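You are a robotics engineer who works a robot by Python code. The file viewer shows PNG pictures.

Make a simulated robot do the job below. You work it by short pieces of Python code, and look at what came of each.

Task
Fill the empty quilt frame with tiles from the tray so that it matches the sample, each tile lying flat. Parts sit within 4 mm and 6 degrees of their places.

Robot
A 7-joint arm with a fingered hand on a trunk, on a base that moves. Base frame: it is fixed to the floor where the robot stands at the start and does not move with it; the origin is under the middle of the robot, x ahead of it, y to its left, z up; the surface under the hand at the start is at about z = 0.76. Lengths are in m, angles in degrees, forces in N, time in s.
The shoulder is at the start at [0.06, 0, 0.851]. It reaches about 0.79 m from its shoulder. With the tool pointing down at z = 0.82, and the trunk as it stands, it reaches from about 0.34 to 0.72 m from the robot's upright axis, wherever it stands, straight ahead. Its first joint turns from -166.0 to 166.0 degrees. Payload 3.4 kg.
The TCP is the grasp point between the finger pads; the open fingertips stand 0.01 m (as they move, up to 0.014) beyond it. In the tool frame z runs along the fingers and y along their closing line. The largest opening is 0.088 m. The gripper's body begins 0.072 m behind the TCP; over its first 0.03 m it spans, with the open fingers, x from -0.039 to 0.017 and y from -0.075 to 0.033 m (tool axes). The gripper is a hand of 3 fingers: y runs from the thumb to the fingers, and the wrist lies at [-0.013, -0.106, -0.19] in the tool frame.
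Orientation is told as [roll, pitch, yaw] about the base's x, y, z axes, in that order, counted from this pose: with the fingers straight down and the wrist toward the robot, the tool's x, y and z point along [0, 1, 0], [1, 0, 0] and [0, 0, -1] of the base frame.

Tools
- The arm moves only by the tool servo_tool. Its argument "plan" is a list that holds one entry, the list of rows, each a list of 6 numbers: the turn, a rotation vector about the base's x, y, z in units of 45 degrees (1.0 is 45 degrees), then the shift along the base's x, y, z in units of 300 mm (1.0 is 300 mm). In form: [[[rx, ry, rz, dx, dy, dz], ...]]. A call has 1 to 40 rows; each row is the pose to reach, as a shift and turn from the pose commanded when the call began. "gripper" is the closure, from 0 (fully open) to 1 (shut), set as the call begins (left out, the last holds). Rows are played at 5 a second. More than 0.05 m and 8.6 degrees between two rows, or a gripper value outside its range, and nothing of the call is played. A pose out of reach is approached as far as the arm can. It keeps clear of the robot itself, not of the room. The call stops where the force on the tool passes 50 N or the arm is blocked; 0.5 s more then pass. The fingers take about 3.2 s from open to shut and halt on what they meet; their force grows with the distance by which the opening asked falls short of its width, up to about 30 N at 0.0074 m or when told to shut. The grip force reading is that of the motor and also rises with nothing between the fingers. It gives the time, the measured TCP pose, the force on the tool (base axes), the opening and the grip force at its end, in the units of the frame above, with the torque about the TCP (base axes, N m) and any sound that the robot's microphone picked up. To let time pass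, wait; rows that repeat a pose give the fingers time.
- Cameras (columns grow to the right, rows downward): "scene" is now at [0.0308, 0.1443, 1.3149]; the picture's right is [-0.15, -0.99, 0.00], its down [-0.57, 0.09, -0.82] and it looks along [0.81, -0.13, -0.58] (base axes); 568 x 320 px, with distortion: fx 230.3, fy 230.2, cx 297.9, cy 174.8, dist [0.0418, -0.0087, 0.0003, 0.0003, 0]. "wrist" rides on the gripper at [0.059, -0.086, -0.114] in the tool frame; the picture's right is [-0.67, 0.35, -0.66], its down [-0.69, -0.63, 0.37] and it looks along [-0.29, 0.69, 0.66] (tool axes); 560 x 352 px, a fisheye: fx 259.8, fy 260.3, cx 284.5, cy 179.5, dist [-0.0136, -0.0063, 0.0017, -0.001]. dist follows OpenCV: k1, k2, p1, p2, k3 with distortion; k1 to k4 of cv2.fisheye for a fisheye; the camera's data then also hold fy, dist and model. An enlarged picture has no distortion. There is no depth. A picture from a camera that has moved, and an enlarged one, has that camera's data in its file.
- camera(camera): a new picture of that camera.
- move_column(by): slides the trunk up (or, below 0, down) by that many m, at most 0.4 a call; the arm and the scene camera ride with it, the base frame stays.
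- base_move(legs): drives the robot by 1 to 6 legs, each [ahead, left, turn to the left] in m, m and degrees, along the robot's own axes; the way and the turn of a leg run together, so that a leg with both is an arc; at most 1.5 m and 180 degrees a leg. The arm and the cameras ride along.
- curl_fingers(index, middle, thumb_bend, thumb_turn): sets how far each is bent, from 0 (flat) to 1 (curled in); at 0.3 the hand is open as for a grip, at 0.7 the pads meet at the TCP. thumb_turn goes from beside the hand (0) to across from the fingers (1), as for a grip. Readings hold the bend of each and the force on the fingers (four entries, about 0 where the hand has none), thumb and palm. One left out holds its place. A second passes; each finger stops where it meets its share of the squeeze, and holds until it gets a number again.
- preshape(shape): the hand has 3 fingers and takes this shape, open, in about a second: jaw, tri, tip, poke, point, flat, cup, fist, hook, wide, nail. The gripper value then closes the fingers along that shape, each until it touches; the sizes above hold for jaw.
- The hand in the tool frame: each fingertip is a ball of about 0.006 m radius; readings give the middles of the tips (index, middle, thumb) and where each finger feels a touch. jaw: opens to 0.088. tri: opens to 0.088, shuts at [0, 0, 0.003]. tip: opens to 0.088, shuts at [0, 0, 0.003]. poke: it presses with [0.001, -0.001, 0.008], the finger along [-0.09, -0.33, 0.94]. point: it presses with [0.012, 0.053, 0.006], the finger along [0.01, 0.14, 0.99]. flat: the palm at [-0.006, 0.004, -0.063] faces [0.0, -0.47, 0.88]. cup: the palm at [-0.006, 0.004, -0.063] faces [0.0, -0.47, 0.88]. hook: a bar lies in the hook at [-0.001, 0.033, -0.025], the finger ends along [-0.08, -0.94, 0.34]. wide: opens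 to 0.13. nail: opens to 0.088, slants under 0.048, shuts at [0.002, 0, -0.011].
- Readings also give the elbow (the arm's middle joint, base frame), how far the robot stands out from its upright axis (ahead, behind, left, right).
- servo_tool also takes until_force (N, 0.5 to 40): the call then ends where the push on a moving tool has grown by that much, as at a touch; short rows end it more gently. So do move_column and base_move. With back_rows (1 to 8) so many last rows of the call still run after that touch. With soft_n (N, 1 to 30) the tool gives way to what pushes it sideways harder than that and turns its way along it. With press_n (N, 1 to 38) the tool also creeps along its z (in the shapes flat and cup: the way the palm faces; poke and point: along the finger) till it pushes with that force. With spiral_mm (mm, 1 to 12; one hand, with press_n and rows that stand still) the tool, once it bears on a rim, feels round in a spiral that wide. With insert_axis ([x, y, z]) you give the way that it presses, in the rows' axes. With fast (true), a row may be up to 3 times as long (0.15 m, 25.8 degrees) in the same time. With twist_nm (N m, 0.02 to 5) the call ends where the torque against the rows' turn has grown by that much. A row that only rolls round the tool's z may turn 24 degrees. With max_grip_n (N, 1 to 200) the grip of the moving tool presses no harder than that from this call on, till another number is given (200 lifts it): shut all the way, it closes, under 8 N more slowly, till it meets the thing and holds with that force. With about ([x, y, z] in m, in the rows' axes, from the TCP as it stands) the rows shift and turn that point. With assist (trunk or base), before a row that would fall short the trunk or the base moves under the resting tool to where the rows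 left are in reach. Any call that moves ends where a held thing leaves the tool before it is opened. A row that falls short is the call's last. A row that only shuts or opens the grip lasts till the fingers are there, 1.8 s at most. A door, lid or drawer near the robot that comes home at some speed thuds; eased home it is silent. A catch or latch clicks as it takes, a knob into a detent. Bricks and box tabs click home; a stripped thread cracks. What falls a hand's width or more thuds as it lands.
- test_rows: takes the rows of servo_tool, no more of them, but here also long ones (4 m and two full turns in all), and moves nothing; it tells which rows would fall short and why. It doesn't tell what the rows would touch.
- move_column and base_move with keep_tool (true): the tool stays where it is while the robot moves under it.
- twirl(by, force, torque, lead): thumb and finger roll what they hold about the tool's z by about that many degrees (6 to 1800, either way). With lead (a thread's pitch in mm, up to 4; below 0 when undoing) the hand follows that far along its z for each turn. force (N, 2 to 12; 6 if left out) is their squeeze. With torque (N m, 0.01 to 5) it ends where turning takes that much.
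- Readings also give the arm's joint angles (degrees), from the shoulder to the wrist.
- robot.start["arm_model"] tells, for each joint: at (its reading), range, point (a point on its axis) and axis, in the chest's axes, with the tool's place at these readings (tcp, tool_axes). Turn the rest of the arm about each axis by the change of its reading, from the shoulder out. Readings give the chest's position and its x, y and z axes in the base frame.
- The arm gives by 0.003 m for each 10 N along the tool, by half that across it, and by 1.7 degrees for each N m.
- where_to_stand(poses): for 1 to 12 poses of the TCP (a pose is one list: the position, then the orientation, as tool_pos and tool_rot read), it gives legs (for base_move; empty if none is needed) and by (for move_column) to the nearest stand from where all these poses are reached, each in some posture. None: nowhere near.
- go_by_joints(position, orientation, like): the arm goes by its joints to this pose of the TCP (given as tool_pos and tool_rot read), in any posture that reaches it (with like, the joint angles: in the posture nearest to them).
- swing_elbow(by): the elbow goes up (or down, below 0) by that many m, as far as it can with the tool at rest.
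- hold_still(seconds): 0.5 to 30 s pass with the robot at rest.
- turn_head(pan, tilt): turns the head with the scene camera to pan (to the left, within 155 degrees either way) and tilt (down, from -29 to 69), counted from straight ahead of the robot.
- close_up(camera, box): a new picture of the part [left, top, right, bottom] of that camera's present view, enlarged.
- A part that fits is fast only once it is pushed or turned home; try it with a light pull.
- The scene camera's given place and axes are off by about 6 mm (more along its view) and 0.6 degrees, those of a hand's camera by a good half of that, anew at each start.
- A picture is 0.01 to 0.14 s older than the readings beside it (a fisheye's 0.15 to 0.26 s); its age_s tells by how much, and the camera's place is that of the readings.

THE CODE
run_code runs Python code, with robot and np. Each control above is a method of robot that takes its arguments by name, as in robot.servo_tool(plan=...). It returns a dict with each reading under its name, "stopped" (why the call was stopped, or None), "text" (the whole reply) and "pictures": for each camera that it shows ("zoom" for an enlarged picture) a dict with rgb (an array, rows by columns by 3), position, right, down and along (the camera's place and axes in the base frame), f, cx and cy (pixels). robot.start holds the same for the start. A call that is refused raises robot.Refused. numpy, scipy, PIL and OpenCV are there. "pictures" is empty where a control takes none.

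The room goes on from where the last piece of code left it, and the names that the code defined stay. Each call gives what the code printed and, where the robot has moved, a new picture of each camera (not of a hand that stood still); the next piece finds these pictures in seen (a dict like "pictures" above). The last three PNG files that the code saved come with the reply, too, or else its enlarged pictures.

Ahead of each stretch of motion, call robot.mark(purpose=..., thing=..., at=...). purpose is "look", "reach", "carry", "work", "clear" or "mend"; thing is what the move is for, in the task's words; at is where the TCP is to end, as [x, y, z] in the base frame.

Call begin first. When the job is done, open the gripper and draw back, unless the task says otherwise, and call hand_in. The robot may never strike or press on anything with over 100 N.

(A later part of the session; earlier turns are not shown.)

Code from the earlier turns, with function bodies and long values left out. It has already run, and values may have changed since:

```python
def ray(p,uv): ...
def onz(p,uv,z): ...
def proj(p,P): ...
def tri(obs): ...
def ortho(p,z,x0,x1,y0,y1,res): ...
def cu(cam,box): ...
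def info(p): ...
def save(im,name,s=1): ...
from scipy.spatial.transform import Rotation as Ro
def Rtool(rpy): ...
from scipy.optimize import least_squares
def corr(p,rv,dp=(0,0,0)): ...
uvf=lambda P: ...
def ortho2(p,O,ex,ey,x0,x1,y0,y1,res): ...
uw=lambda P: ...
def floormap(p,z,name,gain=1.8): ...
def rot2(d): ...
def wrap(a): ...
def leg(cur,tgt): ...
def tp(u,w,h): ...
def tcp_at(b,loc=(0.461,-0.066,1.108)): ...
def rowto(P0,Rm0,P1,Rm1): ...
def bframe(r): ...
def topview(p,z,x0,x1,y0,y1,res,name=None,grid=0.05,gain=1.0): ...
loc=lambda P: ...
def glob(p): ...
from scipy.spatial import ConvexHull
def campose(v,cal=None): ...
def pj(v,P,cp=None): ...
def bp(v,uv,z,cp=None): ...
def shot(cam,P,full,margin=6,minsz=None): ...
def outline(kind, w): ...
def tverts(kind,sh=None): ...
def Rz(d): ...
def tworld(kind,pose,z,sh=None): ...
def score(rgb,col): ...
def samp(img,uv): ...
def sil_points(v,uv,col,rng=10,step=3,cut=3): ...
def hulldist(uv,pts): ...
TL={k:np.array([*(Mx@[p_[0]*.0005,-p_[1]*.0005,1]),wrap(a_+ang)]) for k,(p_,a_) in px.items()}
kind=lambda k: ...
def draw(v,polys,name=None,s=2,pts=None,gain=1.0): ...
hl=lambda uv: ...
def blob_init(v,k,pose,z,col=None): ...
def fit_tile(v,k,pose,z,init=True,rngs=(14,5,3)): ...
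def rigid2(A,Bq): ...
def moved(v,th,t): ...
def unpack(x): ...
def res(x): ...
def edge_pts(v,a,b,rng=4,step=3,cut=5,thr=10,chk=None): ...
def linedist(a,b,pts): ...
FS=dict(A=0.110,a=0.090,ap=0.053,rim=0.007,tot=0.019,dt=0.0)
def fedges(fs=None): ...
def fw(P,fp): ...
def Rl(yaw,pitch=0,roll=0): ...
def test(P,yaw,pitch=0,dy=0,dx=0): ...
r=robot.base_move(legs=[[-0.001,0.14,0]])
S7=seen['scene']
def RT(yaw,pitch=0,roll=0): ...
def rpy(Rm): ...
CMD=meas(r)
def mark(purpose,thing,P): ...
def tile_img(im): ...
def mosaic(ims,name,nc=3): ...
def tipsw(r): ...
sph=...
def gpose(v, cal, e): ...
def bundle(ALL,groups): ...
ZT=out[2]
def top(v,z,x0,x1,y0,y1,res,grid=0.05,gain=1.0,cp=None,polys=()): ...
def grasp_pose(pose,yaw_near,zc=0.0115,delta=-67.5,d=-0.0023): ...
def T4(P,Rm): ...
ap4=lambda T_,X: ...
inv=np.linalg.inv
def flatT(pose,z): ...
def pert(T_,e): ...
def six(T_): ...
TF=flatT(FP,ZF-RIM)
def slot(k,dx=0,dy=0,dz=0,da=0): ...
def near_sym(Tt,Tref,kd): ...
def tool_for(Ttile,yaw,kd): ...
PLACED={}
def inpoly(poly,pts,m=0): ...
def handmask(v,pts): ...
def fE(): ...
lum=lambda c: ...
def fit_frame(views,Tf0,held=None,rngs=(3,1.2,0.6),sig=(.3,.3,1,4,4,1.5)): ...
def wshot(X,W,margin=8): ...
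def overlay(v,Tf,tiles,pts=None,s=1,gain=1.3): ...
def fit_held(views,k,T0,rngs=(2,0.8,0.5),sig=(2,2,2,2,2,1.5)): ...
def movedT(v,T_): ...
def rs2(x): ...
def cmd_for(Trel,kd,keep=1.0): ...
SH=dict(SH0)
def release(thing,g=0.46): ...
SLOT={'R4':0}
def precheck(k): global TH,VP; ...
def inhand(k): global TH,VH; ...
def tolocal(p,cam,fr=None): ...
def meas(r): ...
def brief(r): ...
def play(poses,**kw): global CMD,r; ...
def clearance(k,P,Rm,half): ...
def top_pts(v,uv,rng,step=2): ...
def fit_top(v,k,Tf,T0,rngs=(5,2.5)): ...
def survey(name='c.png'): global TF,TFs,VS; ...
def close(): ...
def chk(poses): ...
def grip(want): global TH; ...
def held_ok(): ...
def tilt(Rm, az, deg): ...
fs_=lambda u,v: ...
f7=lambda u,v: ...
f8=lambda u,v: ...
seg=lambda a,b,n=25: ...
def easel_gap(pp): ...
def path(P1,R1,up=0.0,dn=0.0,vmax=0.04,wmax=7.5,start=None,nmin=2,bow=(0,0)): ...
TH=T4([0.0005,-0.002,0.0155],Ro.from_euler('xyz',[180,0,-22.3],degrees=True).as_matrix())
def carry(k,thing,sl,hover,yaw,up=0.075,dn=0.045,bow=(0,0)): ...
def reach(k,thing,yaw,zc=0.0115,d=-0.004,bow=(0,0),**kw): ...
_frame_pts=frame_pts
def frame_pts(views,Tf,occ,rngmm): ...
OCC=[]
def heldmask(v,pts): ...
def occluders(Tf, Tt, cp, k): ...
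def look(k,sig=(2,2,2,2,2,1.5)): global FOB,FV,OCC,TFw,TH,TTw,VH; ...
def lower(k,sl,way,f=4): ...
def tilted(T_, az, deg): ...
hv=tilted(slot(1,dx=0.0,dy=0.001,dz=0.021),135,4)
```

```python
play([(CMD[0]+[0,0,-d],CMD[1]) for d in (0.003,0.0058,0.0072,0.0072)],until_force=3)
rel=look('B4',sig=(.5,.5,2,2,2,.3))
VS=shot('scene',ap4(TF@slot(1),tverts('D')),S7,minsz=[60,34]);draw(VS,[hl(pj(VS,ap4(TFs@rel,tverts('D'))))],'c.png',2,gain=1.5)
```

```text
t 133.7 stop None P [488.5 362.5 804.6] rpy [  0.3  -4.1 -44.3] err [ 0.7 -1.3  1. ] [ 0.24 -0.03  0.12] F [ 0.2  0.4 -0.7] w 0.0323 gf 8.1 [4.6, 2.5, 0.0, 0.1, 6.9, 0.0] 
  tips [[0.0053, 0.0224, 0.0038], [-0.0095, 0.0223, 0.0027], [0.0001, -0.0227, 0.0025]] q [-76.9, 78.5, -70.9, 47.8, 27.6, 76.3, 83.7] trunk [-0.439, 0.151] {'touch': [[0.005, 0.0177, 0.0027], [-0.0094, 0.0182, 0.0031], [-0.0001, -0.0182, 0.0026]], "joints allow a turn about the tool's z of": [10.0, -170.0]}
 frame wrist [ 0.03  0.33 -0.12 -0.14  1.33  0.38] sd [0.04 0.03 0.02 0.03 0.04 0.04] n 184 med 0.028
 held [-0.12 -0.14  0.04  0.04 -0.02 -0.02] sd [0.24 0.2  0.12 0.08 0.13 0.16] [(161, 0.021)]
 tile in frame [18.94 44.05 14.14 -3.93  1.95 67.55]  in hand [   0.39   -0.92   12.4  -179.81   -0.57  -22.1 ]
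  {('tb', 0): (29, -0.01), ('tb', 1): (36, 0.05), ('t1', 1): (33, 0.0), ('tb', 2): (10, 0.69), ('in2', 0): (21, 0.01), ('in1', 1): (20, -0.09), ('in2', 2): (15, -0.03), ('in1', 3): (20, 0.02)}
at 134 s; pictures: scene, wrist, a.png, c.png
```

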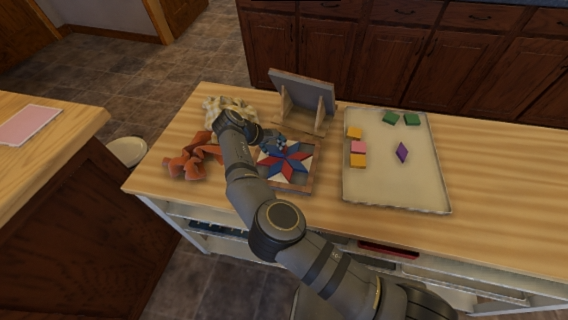

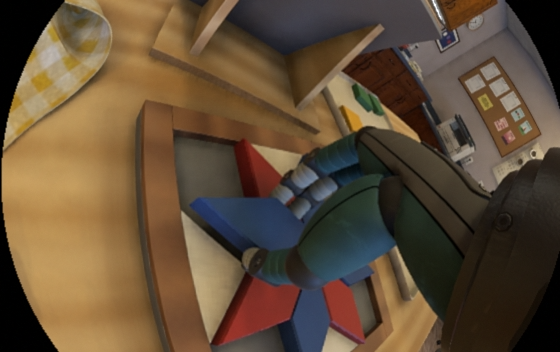

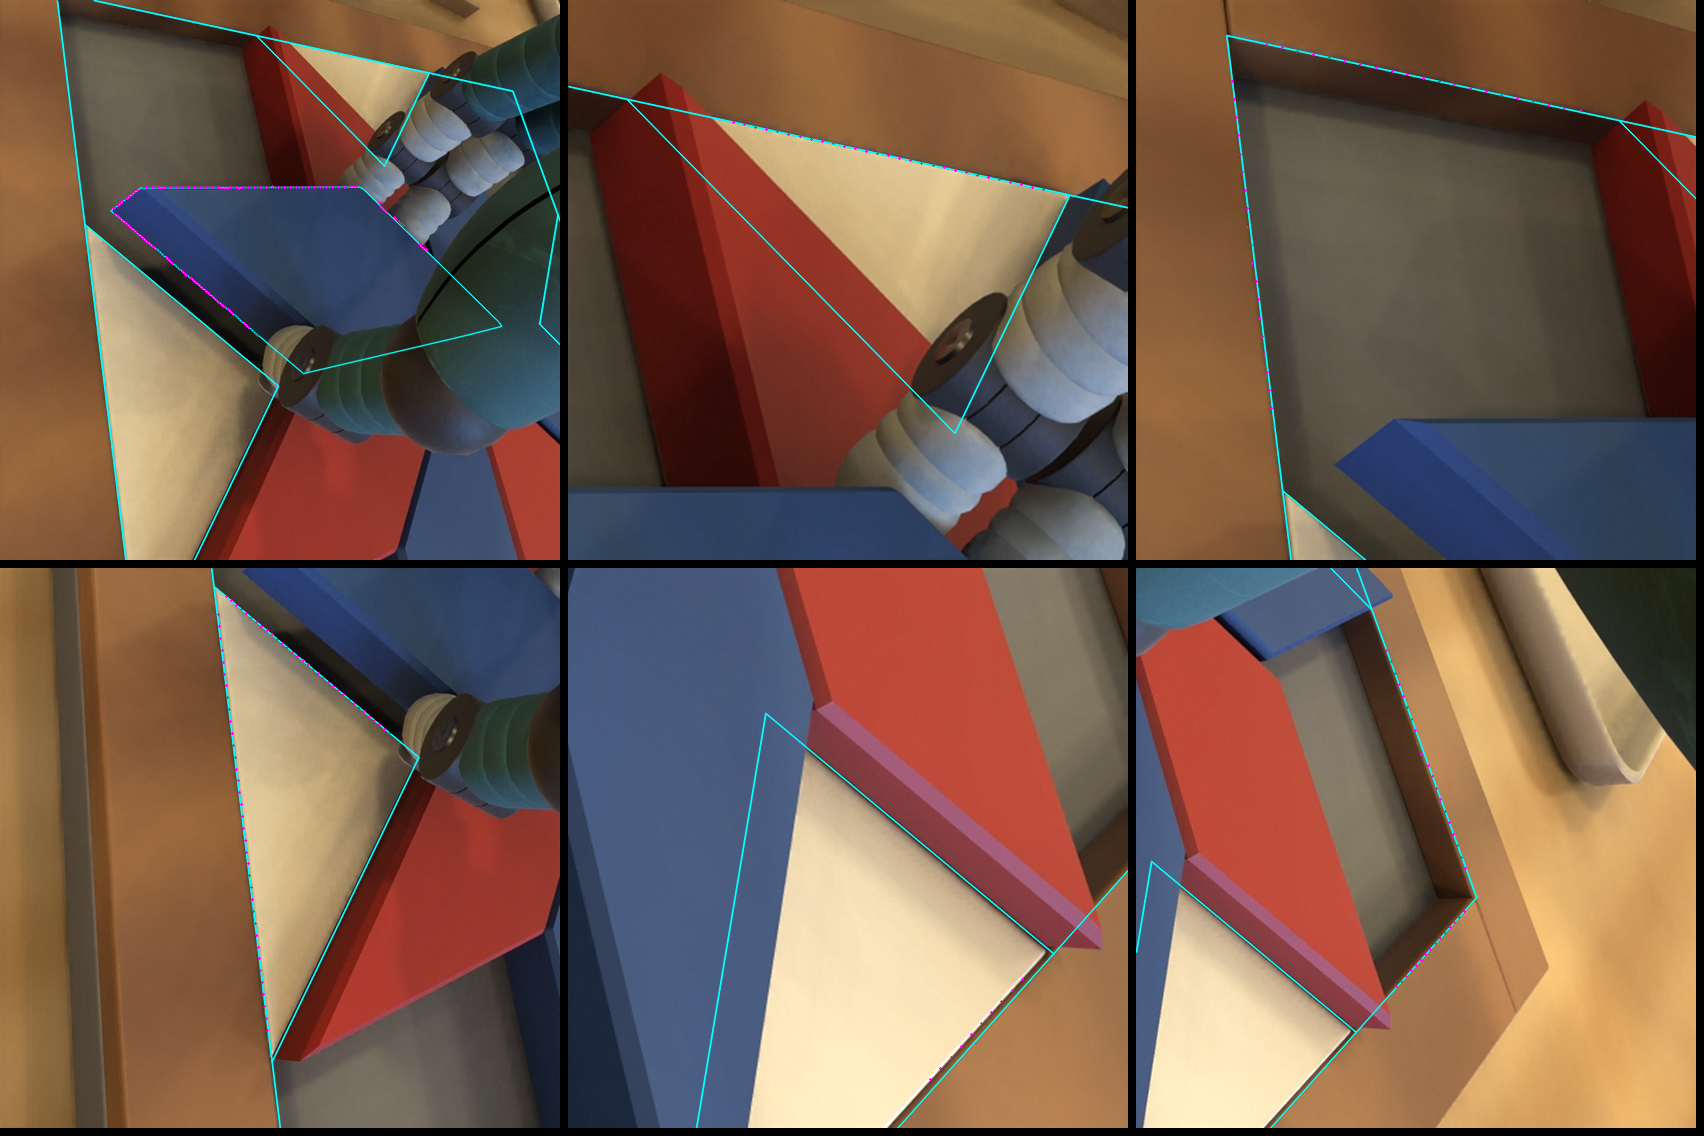

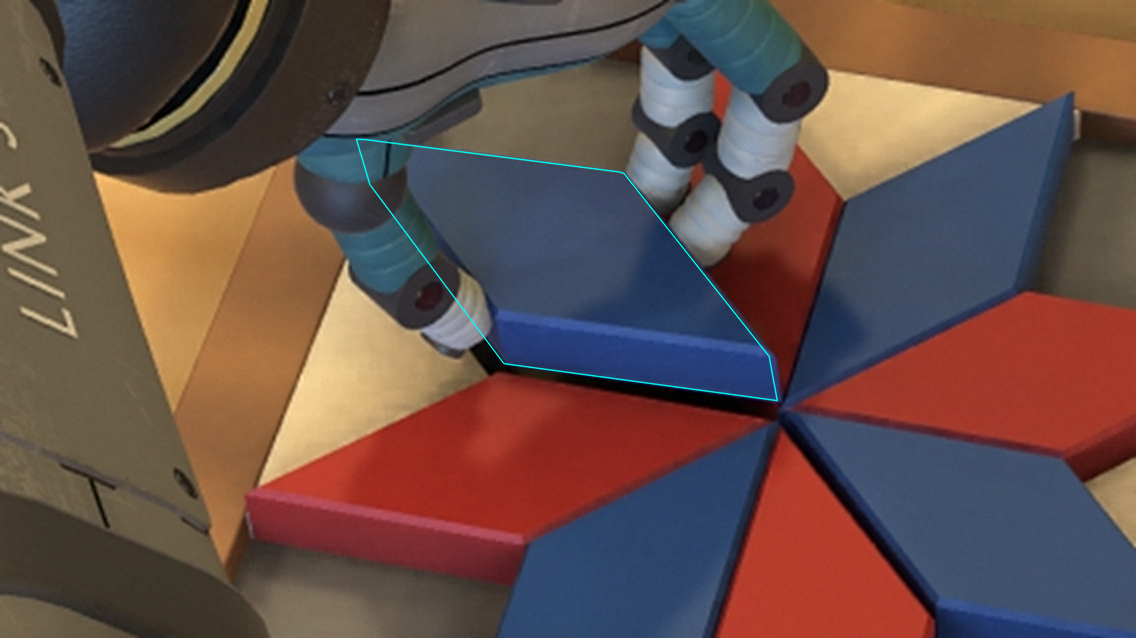

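```python
play([(CMD[0]+[0,0,-d],CMD[1]) for d in (0.002,0.0032)],until_force=3)
rel=look('B4',sig=(.5,.5,2,2,2,.3))
d=six(rel)-six(slot(1));print(d)
if abs((d[0]-d[1])*.707-0.8)<0.9 and abs((d[0]+d[1])*.707)<1.5 and abs(d[5])<1.2 and not r['stopped']:
    release("blue diamond tile")
    VS=shot('scene',ap4(TF@slot(1),tverts('D')),S7,minsz=[60,34]);draw(VS,[pj(VS,ap4(TFs@slot(1),tverts('D')[12:]))],'c.png',2,gain=1.5)
```

```text
t 134.4 stop None P [489.4 362.9 801.7] rpy [  0.3  -4.2 -44.3] err [ 1.6 -0.9  1.3] [ 0.24 -0.13  0.12] F [-0.5  0.6  0.1] w 0.0323 gf 7.8 [4.5, 2.4, 0.1, 0.0, 7.1, 0.0] 
  tips [[0.0053, 0.0224, 0.0038], [-0.0095, 0.0223, 0.0027], [0.0001, -0.0227, 0.0025]] q [-77.1, 78.7, -70.7, 48.0, 27.6, 76.1, 84.0] trunk [-0.439, 0.151] {'touch': [[0.0053, 0.0183, 0.0032], [-0.0103, 0.0178, 0.0033], [0.0004, -0.0179, 0.0016]], "joints allow a turn about the tool's z of": [10.0, -170.0]}
 frame wrist [ 0.05  0.36 -0.13  0.17  0.41  0.75] sd [0.04 0.03 0.02 0.03 0.04 0.04] n 178 med 0.023
 held [-0.14 -0.22  0.07  0.09 -0.03 -0.09] sd [0.23 0.2  0.11 0.08 0.13 0.16] [(160, 0.024)]
 tile in frame [18.73 44.94 10.46 -4.22  2.01 67.62]  in hand [  0.43  -0.84  12.5  179.93  -0.62 -22.16]
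  {('tb', 0): (28, 0.0), ('tb', 1): (36, 0.05), ('t1', 1): (31, 0.0), ('tb', 2): (10, 0.69), ('in2', 0): (20, -0.01), ('in1', 1): (20, -0.08), ('in2', 2): (13, -0.03), ('in1', 3): (20, 0.01)}
[ 0.13  0.04 10.46 -4.22  2.01  0.12]
t 135.7 stop None P [489.4 362.8 801.6] rpy [  0.3  -4.2 -44.3] err [ 1.5 -0.9  1.2] [ 0.24 -0.13  0.12] F [ 0.5 -0.5 -0.2] w 0.0458 gf 0.0 [0.0, 0.0, 0.0, 0.0, 0.1, 0.1] 
  tips [[0.005, 0.0297, 0.0026], [-0.0092, 0.0305, 0.0033], [-0.0006, -0.0296, 0.0019]] q [-77.1, 78.7, -70.7, 48.1, 27.6, 76.0, 84.0] trunk [-0.439, 0.151] {'mean force': [0.14, 0.04, 0.19], "joints allow a turn about the tool's z of": [10.0, -170.0]}
at 136 s; pictures: scene, wrist, a.png, c.png
```

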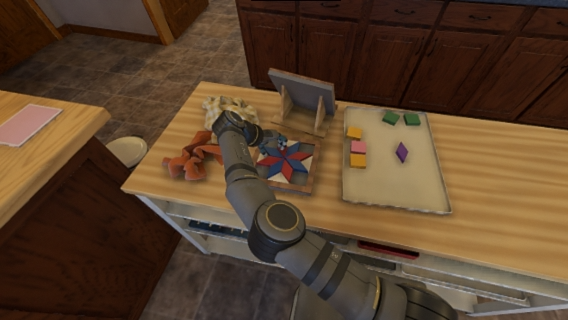

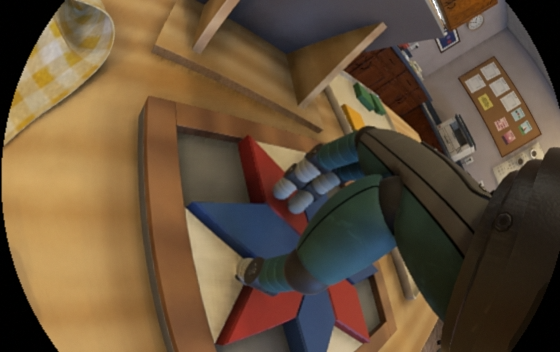

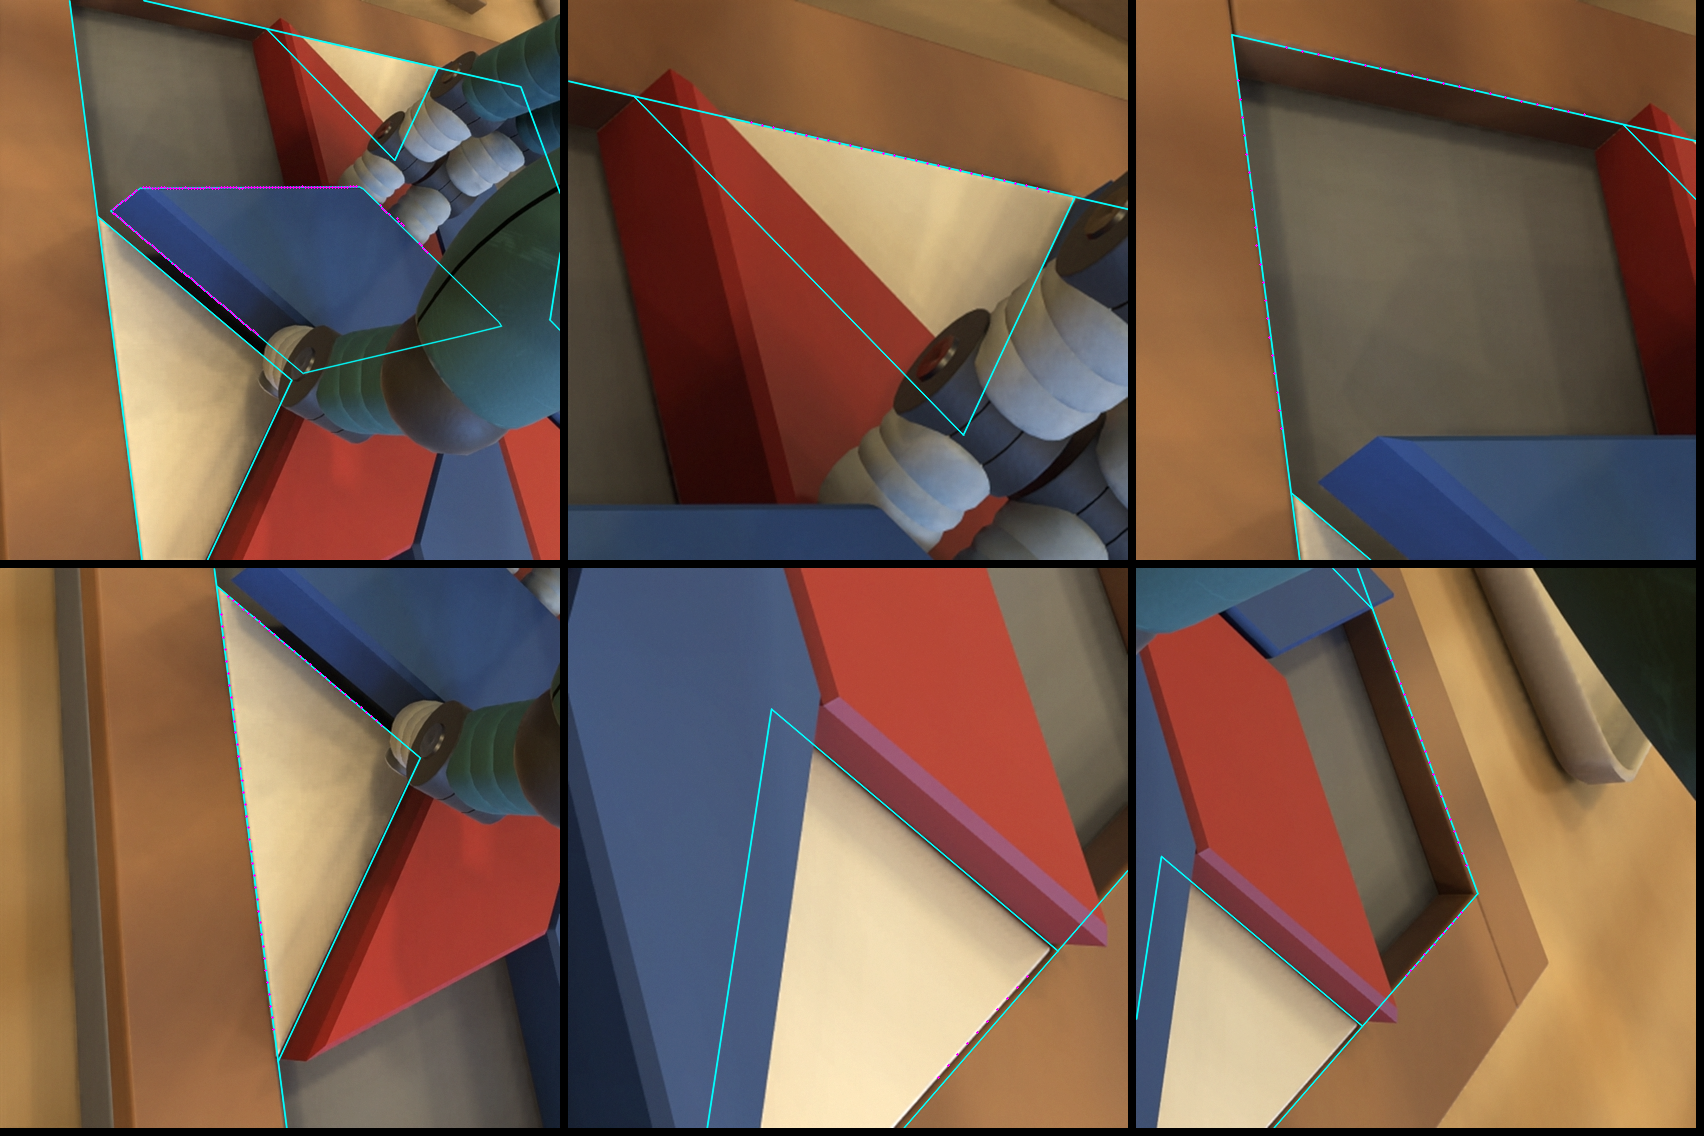

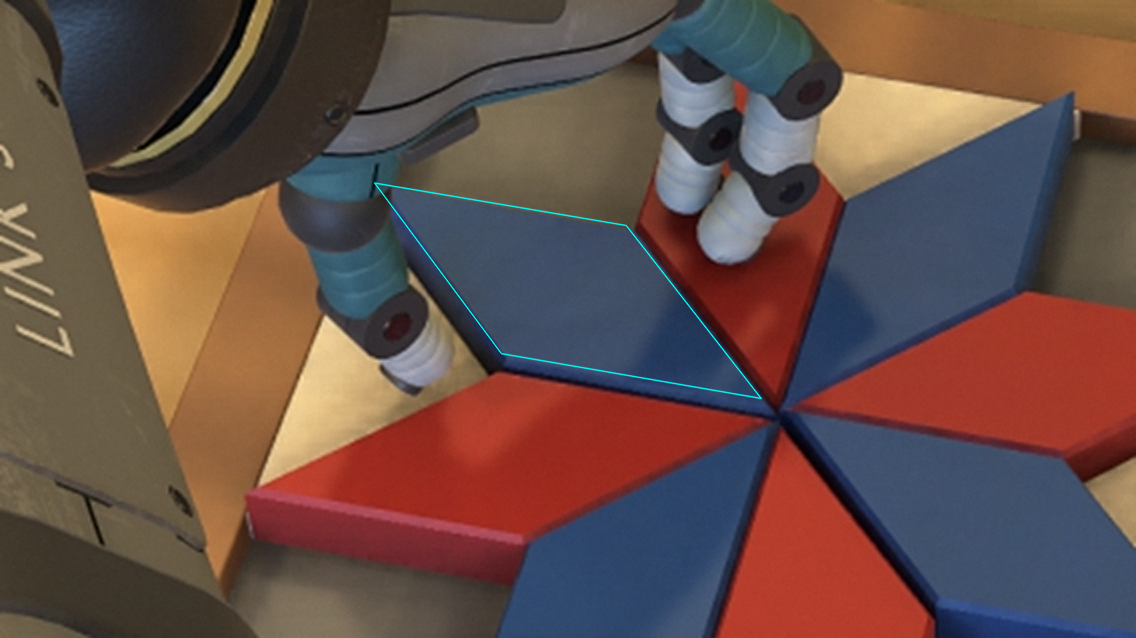

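```python
PLACED['B4']=slot(1);SLOT['B4']=1
P,Rm=grasp_pose(TL['Y2']+[-0.0008,0,0],96,zc=0.012,delta=0,d=0.001)
pp=path(P+[0,0,0.013],Rm,up=0.06,dn=0.06);pp+=[pp[-1]];g=easel_gap(pp);print(g,len(pp))
if g>0.025 and chk(pp):
    mark("reach","yellow square tile",P);play(pp,gripper=0.33);precheck('Y2');survey()
    v=shot('scene',np.vstack([tworld('S',TL['Y2'],ZT),tipsw(r)]),S7,minsz=[70,40]);draw(v,[hl(pj(v,t-[0,0,0.013]+0.006*sph)) for t in tipsw(r)],'a.png',2,gain=1.4)
```

```text
0.078 23
every row is in reach
t 140.5 stop None P [525.3  76.5 794.1] rpy [ 0.  -0.1 96. ] err [ 3.2 -0.9  1.1] [ 0.   -0.1   0.17] F [-0.7  0.7  0. ] w 0.0579 gf 0.0 [0.1, 0.0, 0.0, 0.1, 0.0, 0.0] 
  tips [[0.0051, 0.0354, 0.0025], [-0.0086, 0.0364, 0.0036], [-0.0002, -0.0359, 0.0014]] q [4.9, 45.7, 2.4, 77.1, 37.7, 69.0, -116.8] trunk [-0.439, 0.151] {"joints allow a turn about the tool's z of": [240.0, -60.0]}
 seen [-0.68 -1.2  -0.14 -2.12] med 0.08 161 in hand [  -1.     -1.71   30.12 -180.      0.     90.14]
 frame shift [ 0.11  0.12 -0.02] 0.12
  R4 0 off [-0.67  0.13] 0.27 [20, 21, 20, 20] 0.08
  B3 7 off [-1.37  1.01] -0.35 [24, 21, 25, 20] 0.08
  R1 6 off [0.28 0.44] -0.4 [26, 25, 26, 24] 0.2
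  B2 5 off [1.43 1.02] -0.18 [24, 26, 23, 27] 0.08
  R3 4 off [-0.92 -0.15] 0.36 [23, 23, 22, 24] 0.21
  B1 3 off [ 0.09 -0.38] -0.45 [27, 22, 26, 23] 0.07
  R2 2 off [-1.05 -0.58] -0.45 [26, 26, 26, 26] 0.12
  B4 1 off [-0.76 -1.3 ] -0.41 [21, 26, 21, 25] 0.09
at 140 s; pictures: scene, wrist, b.png, c.png, a.png
```

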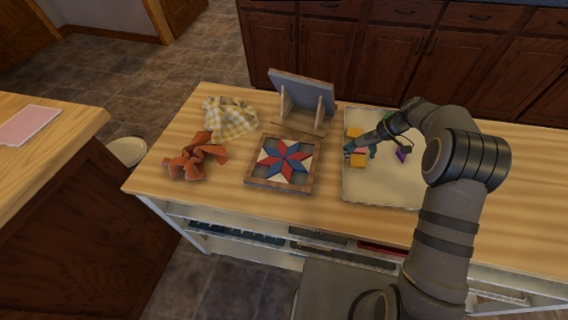

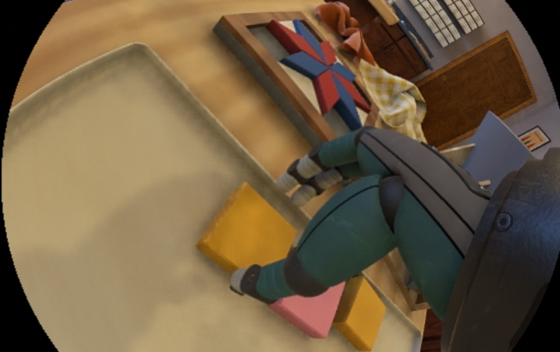

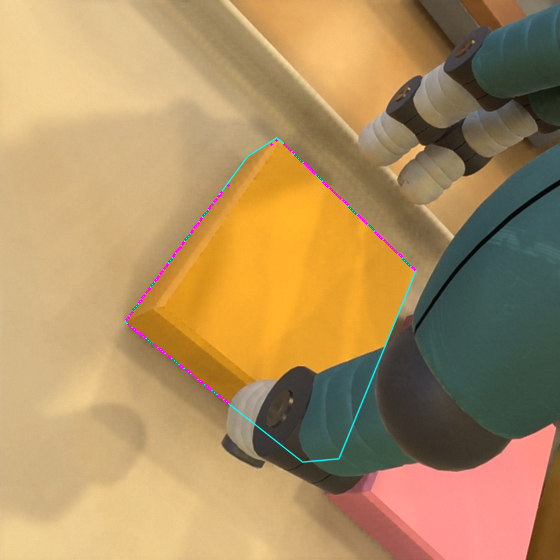

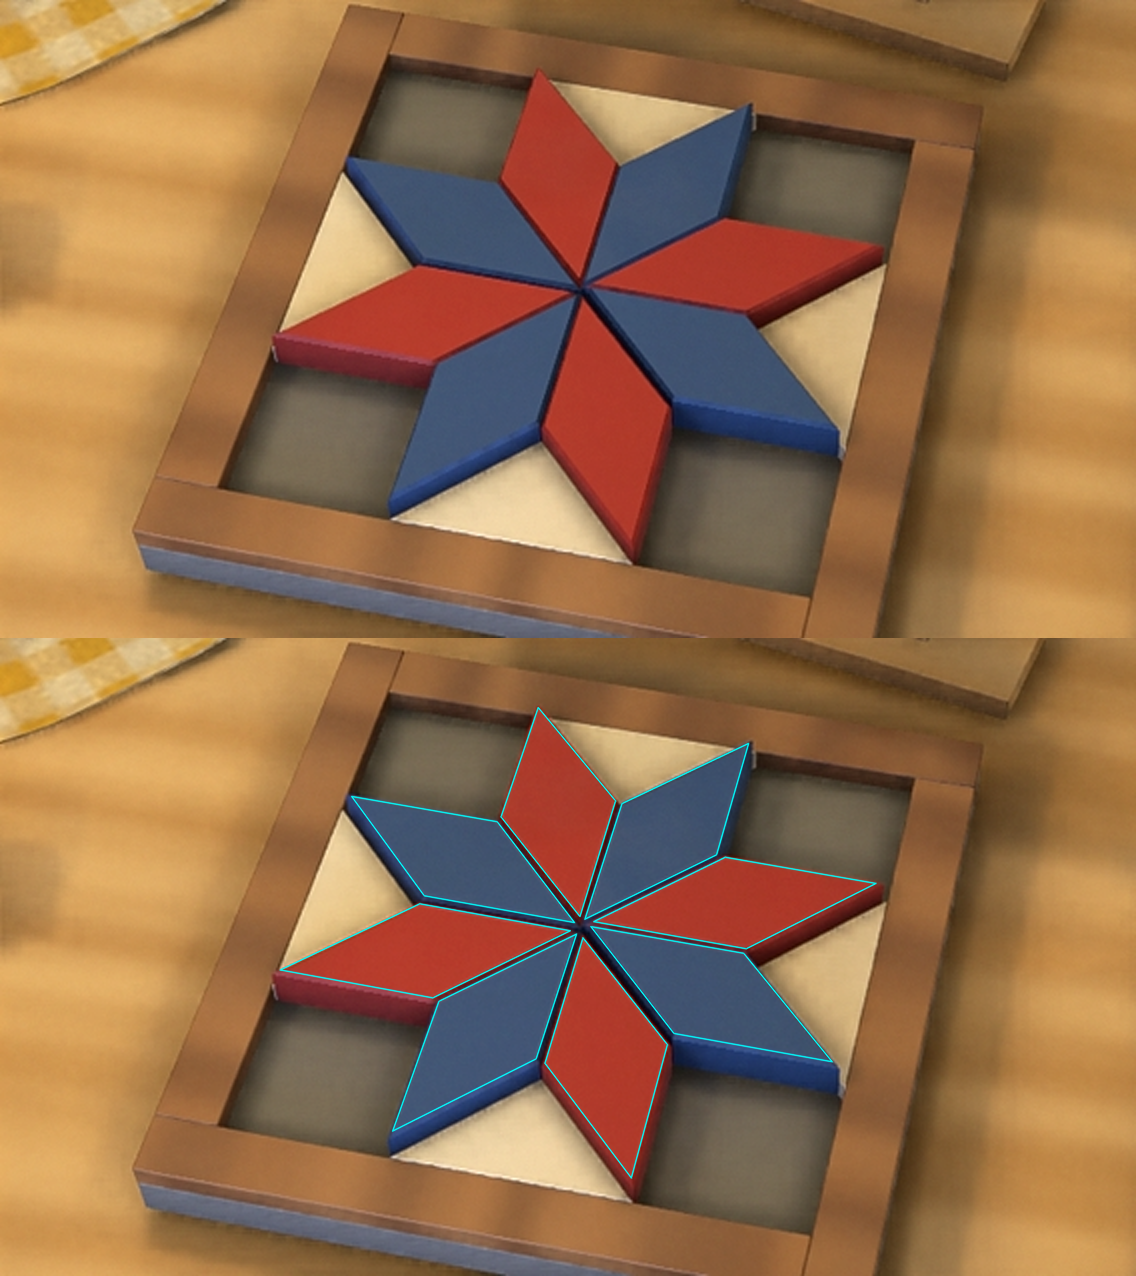

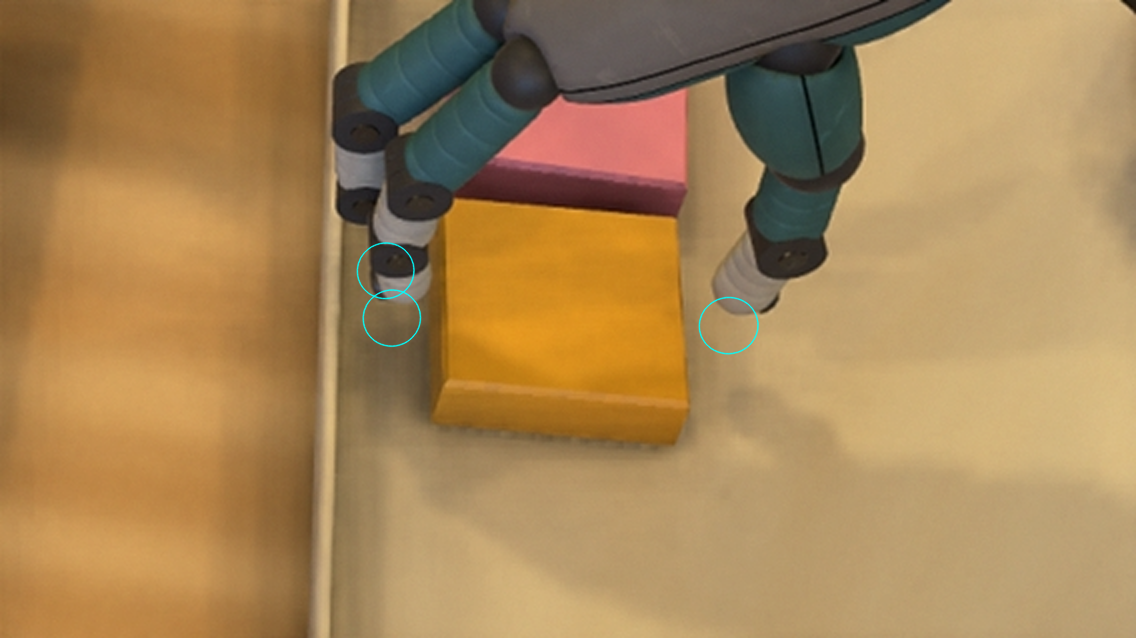

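```python
P=CMD[0]+[0,-0.0005,-0.0138];pp=path(P,CMD[1],nmin=3);play(pp+[pp[-1]]);precheck('Y2')
def held_ok(): f=r['finger forces'];return f[4]>3.5 and min(f[0],f[1])>0.8 and r['gripper_width']>0.026
if not r['stopped'] and 13<TH[2,3]*1e3<16.8 and abs(TH[1,3])<0.003:
    close();inhand('Y2')
    if held_ok(): rel=carry('Y2',"yellow square tile",(1,-1),tilted(slot((1,-1),dx=0.0003,dy=0.0003,dz=0.021),-90,3),90,up=0.07,dn=0.035)
```

```text
t 141.4 stop None P [524.2  75.  780. ] rpy [-0.  -0.1 95.9] err [ 2.  -2.   0.8] [-0.   -0.1   0.07] F [ 0.2 -0.3 -0.1] w 0.0579 gf 0.0 [0.1, 0.1, 0.0, 0.0, 0.0, 0.0] 
  tips [[0.0051, 0.0354, 0.0025], [-0.0086, 0.0364, 0.0036], [-0.0002, -0.0359, 0.0014]] q [5.1, 47.2, 2.7, 77.4, 37.9, 67.5, -117.9] trunk [-0.439, 0.151] {"joints allow a turn about the tool's z of": [240.0, -70.0]}
 seen [ 0.06 -1.09 -0.26 -1.99] med 0.06 152 in hand [ -1.79  -1.18  16.19 180.     0.    90.26]
t 142.7 stop None P [524.2  74.9 780. ] rpy [ 0.   0.  95.9] err [ 2.1 -2.   0.8] [0.   0.   0.07] F [-0.3 -0.2 -0.6] w 0.0468 gf 7.9 [4.6, 2.8, 0.0, 0.0, 7.5, 0.1] 
  tips [[0.0048, 0.0296, 0.0021], [-0.0101, 0.0301, 0.0029], [-0.0003, -0.0301, 0.0029]] q [5.1, 47.2, 2.7, 77.4, 37.9, 67.5, -117.9] trunk [-0.439, 0.151] {'mean force': [0.03, 0.0, 0.16], 'touch': [[0.0051, 0.0268, 0.0042], [-0.009, 0.0266, 0.0033], [0.0, -0.0256, 0.0032]], "joints allow a turn about the tool's z of": [240.0, -70.0]}
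 held [ 0.49  0.1  -0.1  -0.65  0.72  1.83] sd [0.86 0.35 0.22 0.1  0.54 0.66] [(139, 0.016)]
 in hand [  -1.22   -0.39   14.37 -179.94    0.5    90.36]
easel gap 0.032
every row is in reach
t 145.2 stop None P [534.1 254.2 812. ] rpy [ 0.2 -2.5 90.4] err [ 2.2 -1.3 -0.1] [ 0.27  0.   -0.11] F [ 0.2 -1.  -0.3] w 0.0465 gf 7.7 [4.7, 2.8, 0.0, 0.0, 7.6, 0.0] 
  tips [[0.0049, 0.0292, 0.0035], [-0.0101, 0.0301, 0.0029], [-0.0003, -0.0301, 0.0029]] q [-12.5, 48.9, 5.6, 68.9, 40.8, 58.2, -95.5] trunk [-0.439, 0.151] {'touch': [[0.0043, 0.0261, 0.0034], [-0.0098, 0.0257, 0.0036], [0.0001, -0.0254, 0.003]], "joints allow a turn about the tool's z of": [170.0, -30.0]}
 frame wrist [-0.23 -0.29  0.3  -1.29  0.41 -0.55] sd [0.07 0.04 0.04 0.17 0.14 0.18] n 193 med 0.074
 held [ 0.22  0.2   0.3  -0.04 -0.21  0.03] sd [1.21 0.36 0.32 0.32 0.7  0.81] [(97, 0.012)]
 tile in frame [ 64.72 -64.16  20.99   0.49  -3.45  89.97]  in hand [  -1.18   -0.6    14.33 -179.73    0.72   90.07]
  {('tb', 1): (26, -0.13), ('tb', 2): (28, 0.02), ('tb', 3): (32, 0.11), ('in1', 1): (17, 0.06), ('in2', 1): (20, 0.05), ('in1', 2): (16, -0.67), ('in2', 2): (20, -0.02), ('in1', 3): (20, -0.09), ('in2', 3): (14, -0.36)}
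 goal [ 63.41 -63.41   0.     0.     0.     0.  ]
at 145 s; pictures: scene, wrist, b.png, a.png
```

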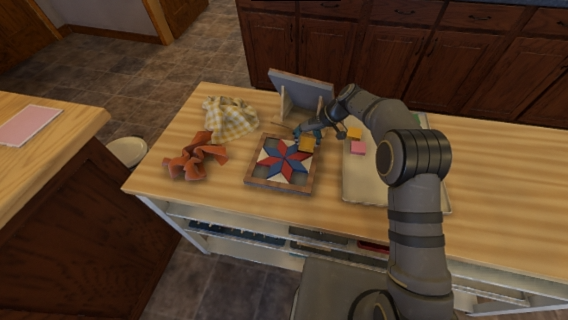

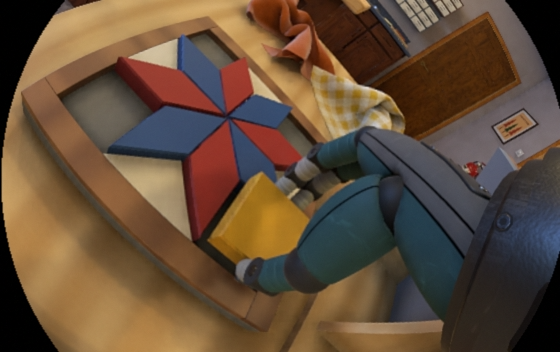

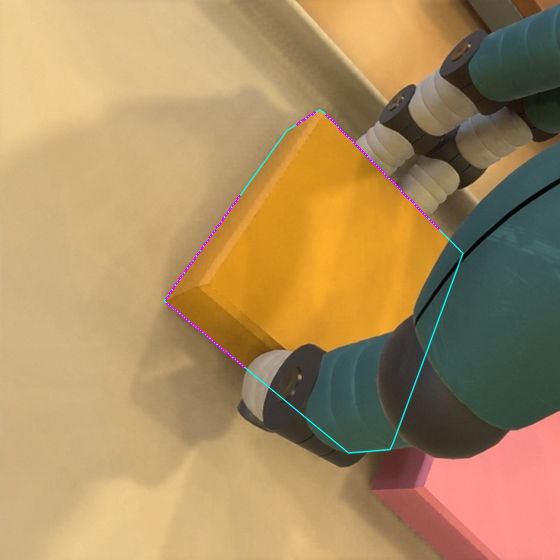

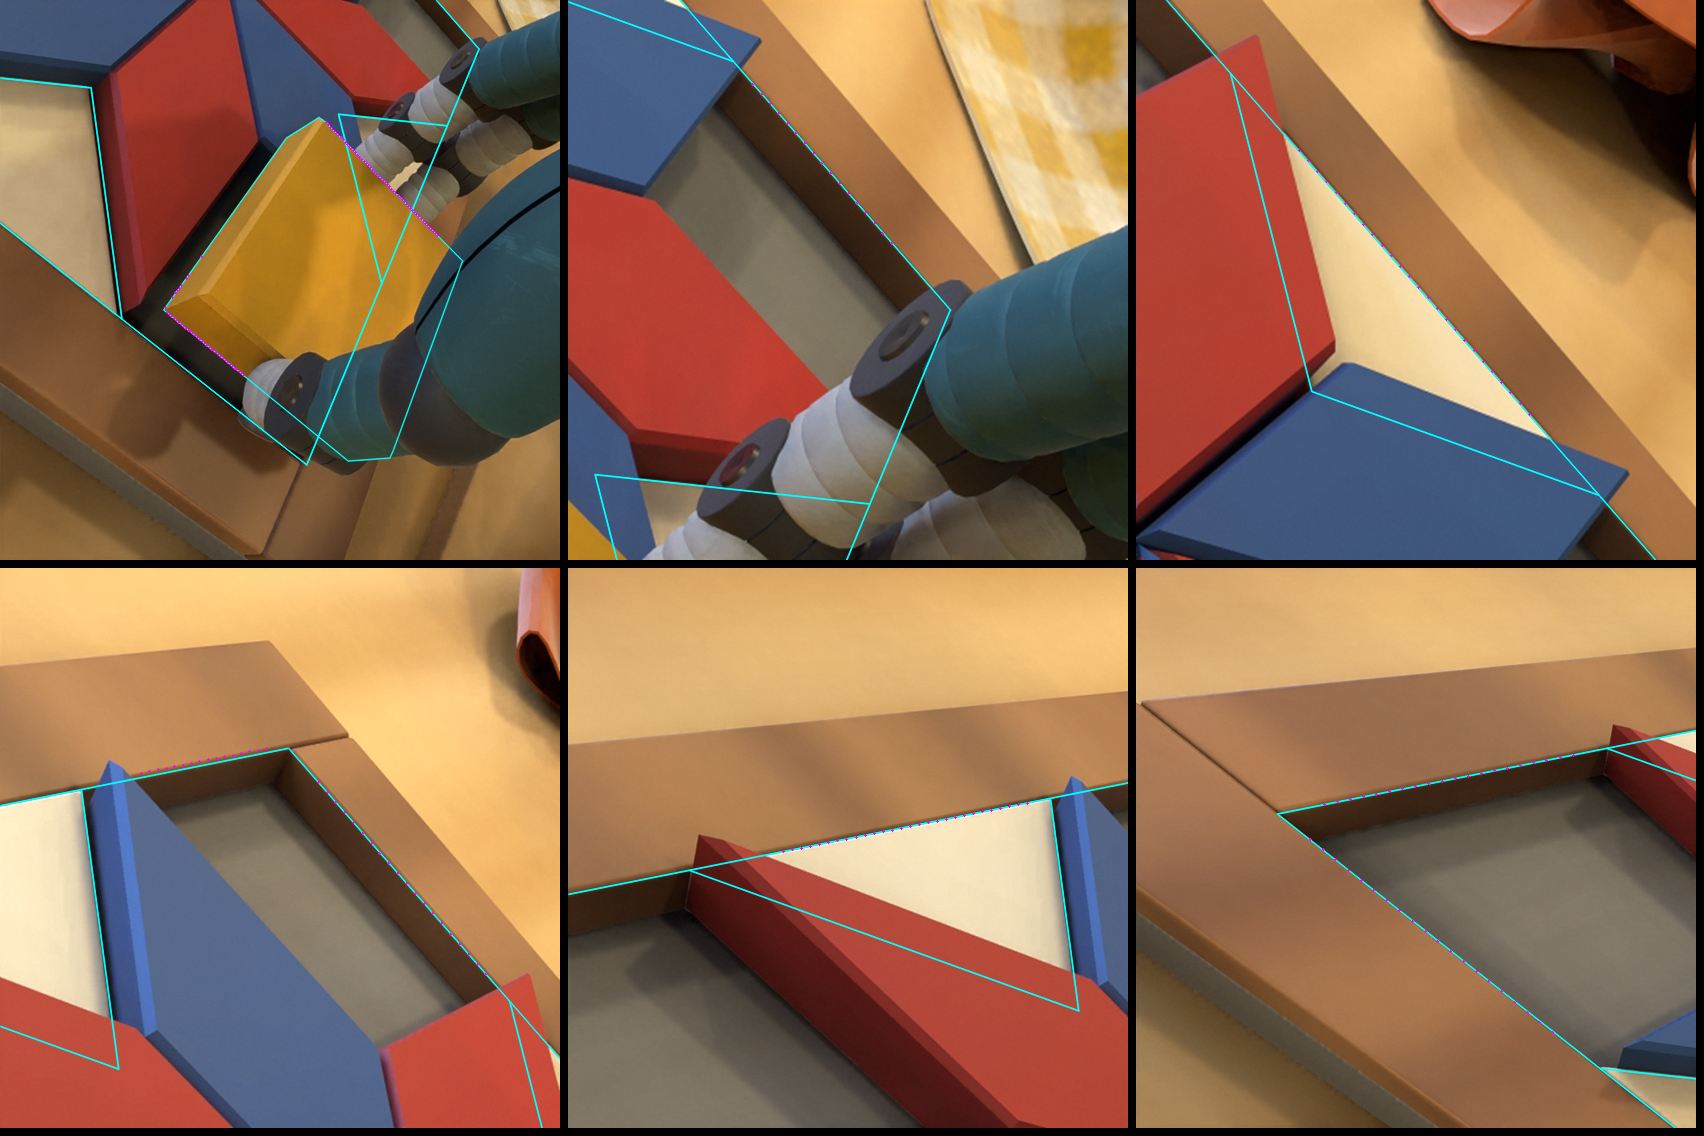

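```python
def model_edges(v,X,cp,minsep=5):
    uv=pj(v,X,cp);eq=ConvexHull(uv).equations;out=[];cen=X.mean(0)
    for i in range(4):
        i2=(i+1)%4;fr=[]
        for j in range(3):
            n=np.cross(X[4*j+i2]-X[4*j+i],X[4*j+4+i]-X[4*j+i]);n*=np.sign(n@(X[4*j+i]-cen));fr.append(n@(cp[1]-X[4*j+i])>0)
        fr=[False]+fr+[True];mid=[(uv[4*j+i]+uv[4*j+i2])/2 for j in range(4)]
        vis=[j for j in range(4) if fr[j] or fr[j+1]]
        for j in vis:
            sil=fr[j]!=fr[j+1];sep=min([abs(linedist(uv[4*j+i],uv[4*j+i2],mid[m][None])[0]) for m in vis if m!=j]+[99])
            if sil or (sep>minsep and j>=2): out.append((4*j+i,4*j+i2,sil,sep))
    return out
def refine_held(views,k,T0,Tprior,sig,rngs=(0.9,0.5),Tf=None):
    global OCC
    V_=tverts(kind(k));x=np.r_[Ro.from_matrix(T0[:3,:3]@Tprior[:3,:3].T).as_rotvec(degrees=True),(T0[:3,3]-Tprior[:3,3])*1e3]
    for rng in rngs:
        ob=[];T_=pert(Tprior,x);X=ap4(T_,V_)
        for v in views:
            cp=campose(v);sc=((T0[:3,3]-cp[1])@cp[0])[2]/v['f']*1e3;uv=pj(v,X,cp);OCC=occluders(Tf,T_,cp,k) if Tf is not None else []
            for a,b,sil,sep in model_edges(v,X,cp):
                rg=max(2,rng*(1.8 if v['cam']=='scene' else 1)/sc)
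                pts=edge_pts(v,uv[a],uv[b],rng=rg if sil else min(rg,sep/2),step=3,cut=8,thr=10)
                if len(pts): pts=pts[~heldmask(v,pts)]
                if len(pts)>4: ob.append((v,cp,a,b,pts,sc))
        OCC=[]
        def dd(x): X=ap4(pert(Tprior,x),V_);return [linedist(*pj(v,X[[a,b]],cp),p_)*sc for v,cp,a,b,p_,sc in ob]
        def rs(x): d=np.concatenate(dd(x))/(rng/3);return np.r_[np.sign(d)*np.sqrt(np.log1p(d**2)),x/sig]
        s=least_squares(rs,x);x=s.x
    print(' refined',x.round(2),'sd',np.sqrt(np.diag(inv(s.jac.T@s.jac))).round(2),[(o[0]['cam'][0],o[2],len(d),float(np.median(d).round(2))) for o,d in zip(ob,dd(x))]);return pert(Tprior,x),ob
def refine_frame(views,wide,Tf0,held,sig=(.3,.3,1,4,4,1.5)):
    E=fE();x=np.zeros(6);T0=Tf0
    for rng in (1.2,0.7):
        Tf=pert(T0,x);occ=[ap4(Tf@t,tverts(kind(k))) for k,t in PLACED.items()]+[held]
        ob=[(v,campose(v),E[e],p_,sc) for v,e,p_,sc in _frame_pts([v for v in views if 'cq' not in v],Tf,occ,rng)]
        for v in wide:
            cp=campose(v);hh=hl(pj(v,held,cp))
            for k,t in PLACED.items():
                Xf=ap4(t,tverts(kind(k)));X=ap4(Tf,Xf);dep=((X-cp[1])@cp[0])[:,2]
                if dep.min()<0.03: continue
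                sc=dep.mean()/v['f']*1e3;uv=pj(v,X,cp)
                for a,b,sil,sep in model_edges(v,X,cp):
                    if a<12 or (sil and sep<5 and sep>1): continue
                    rg=max(2,rng/sc);pts=edge_pts(v,uv[a],uv[b],rng=rg if sil else min(rg,sep/2),step=6,cut=10,thr=12)
                    if len(pts): pts=pts[~handmask(v,pts)&~inpoly(hh,pts,6)]
                    if len(pts)>4: ob.append((v,cp,Xf[[a,b]],pts,sc))
        def dd(x): Tf=pert(T0,x);return [linedist(*pj(v,ap4(Tf,X),cp),p_)*sc for v,cp,X,p_,sc in ob]
        def rs(x): d=np.concatenate(dd(x))/(rng/3);return np.r_[np.sign(d)*np.sqrt(np.log1p(d**2)),x/sig]
        s=least_squares(rs,x);x=s.x
    d=np.concatenate(dd(x));print(' frame+',wide[0]['cam'],x.round(2),'sd',np.sqrt(np.diag(inv(s.jac.T@s.jac))).round(2),len(d),np.median(abs(d)).round(3));return pert(T0,x),ob
def look2(k,sig=(2,2,2,2,2,1.5),scene=True,first=True):
    global TH,TFw,TTw
    Tp=T4(*CMD)@TH;V_=tverts(kind(k))
    if first: look(k,sig)
    TFw,ob=refine_frame(FV,[VH]+[v for v in FV if 'q' in v],TFw,ap4(TTw,V_))
    TTw,oh=refine_held([VH],k,TTw,Tp,sig,Tf=TFw);print(' wrist only',six(inv(TFw)@TTw))
    pts=lambda ob,v,i:np.vstack([np.zeros((0,2))]+[o[i] for o in ob if o[0] is v])
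    vs=shot('scene',ap4(TF@inv(TFw)@TTw,V_),S7,minsz=[76,43]);Ts=TFs
    if scene: Ts,o3=refine_frame([vs],[vs],TFs,ap4(TFs@inv(TFw)@TTw,V_),sig=(.01,.01,.02,.3,.3,.01))
    v2=movedT(vs,TFw@inv(Ts))
    if scene: TTw,oh=refine_held([VH,v2],k,TTw,Tp,sig,Tf=TFw)
    TH=inv(T4(*CMD))@TTw;rel=inv(TFw)@TTw;print(' => tile in frame',six(rel),' in hand',six(TH))
    mosaic([overlay(VH,TFw,[ap4(TTw,V_)],np.vstack([pts(oh,VH,4),pts(ob,VH,3)])),overlay(v2,TFw,[ap4(TTw,V_)],pts(oh,v2,4))],'a.png',2);return rel
def gaps(rel,k,sl):
    X=ap4(rel,tverts('S')[4:8]);a=FS['a'];s=np.array(sl)
    print(' gap to walls x,y',((a-(X[:,:2]*s).max(0))*1e3).round(2),'corner z',((X[:,2]-SH['h1'])*1e3).round(1))
    for j,t in PLACED.items():
        if kind(j)!='D': continue
        Y=ap4(t,tverts('D')[4:8])[:,:2]*s;c=Y.mean(0)
        if c.min()>0: i=int(c[1]<c[0]);print('  gap to',j,'xy'[i],round(((X[:,i]*s[i]).min()-Y[:,i].max())*1e3,2))
rel=look2('Y2',first=False);gaps(rel,'Y2',(1,-1))
```

```text
frame+ wrist [ 0.29  0.06 -0.1   0.07  0.46 -1.04] sd [0.03 0.03 0.02 0.03 0.1  0.08] 697 0.074
 refined [-0.  0.  0. -0.  0.  0.] sd [0.11 0.1  0.06 0.04 0.11 0.13] [('w', 4, 65, -0.08), ('w', 8, 67, -0.03), ('w', 12, 64, 0.04), ('w', 5, 34, -0.0), ('w', 9, 23, 0.05), ('w', 13, 16, 0.13), ('w', 15, 52, -0.02)]
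 wrist only [ 64.75 -64.4   22.42   0.43  -3.16  90.07]
 frame+ scene [-0.    0.    0.01  0.02 -0.1  -0.  ] sd [0.01 0.01 0.02 0.04 0.05 0.01] 132 0.073
 refined [-0.  0.  0. -0.  0.  0.] sd [0.11 0.1  0.06 0.04 0.1  0.12] [('w', 4, 65, -0.08), ('w', 8, 67, -0.03), ('w', 12, 64, 0.04), ('w', 5, 34, -0.0), ('w', 9, 23, 0.05), ('w', 13, 16, 0.13), ('w', 15, 52, -0.02), ('s', 0, 7, -0.96), ('s', 14, 21, 0.95), ('s', 11, 6, 0.64)]
 => tile in frame [ 64.75 -64.4   22.42   0.43  -3.16  90.07]  in hand [  -1.18   -0.6    14.33 -179.73    0.72   90.07]
 gap to walls x,y [-0.81 -0.51] corner z [24.  21.2 20.8 23.6]
  gap to B3 y 2.95
  gap to R1 x 2.12
at 145 s; pictures: a.png
```

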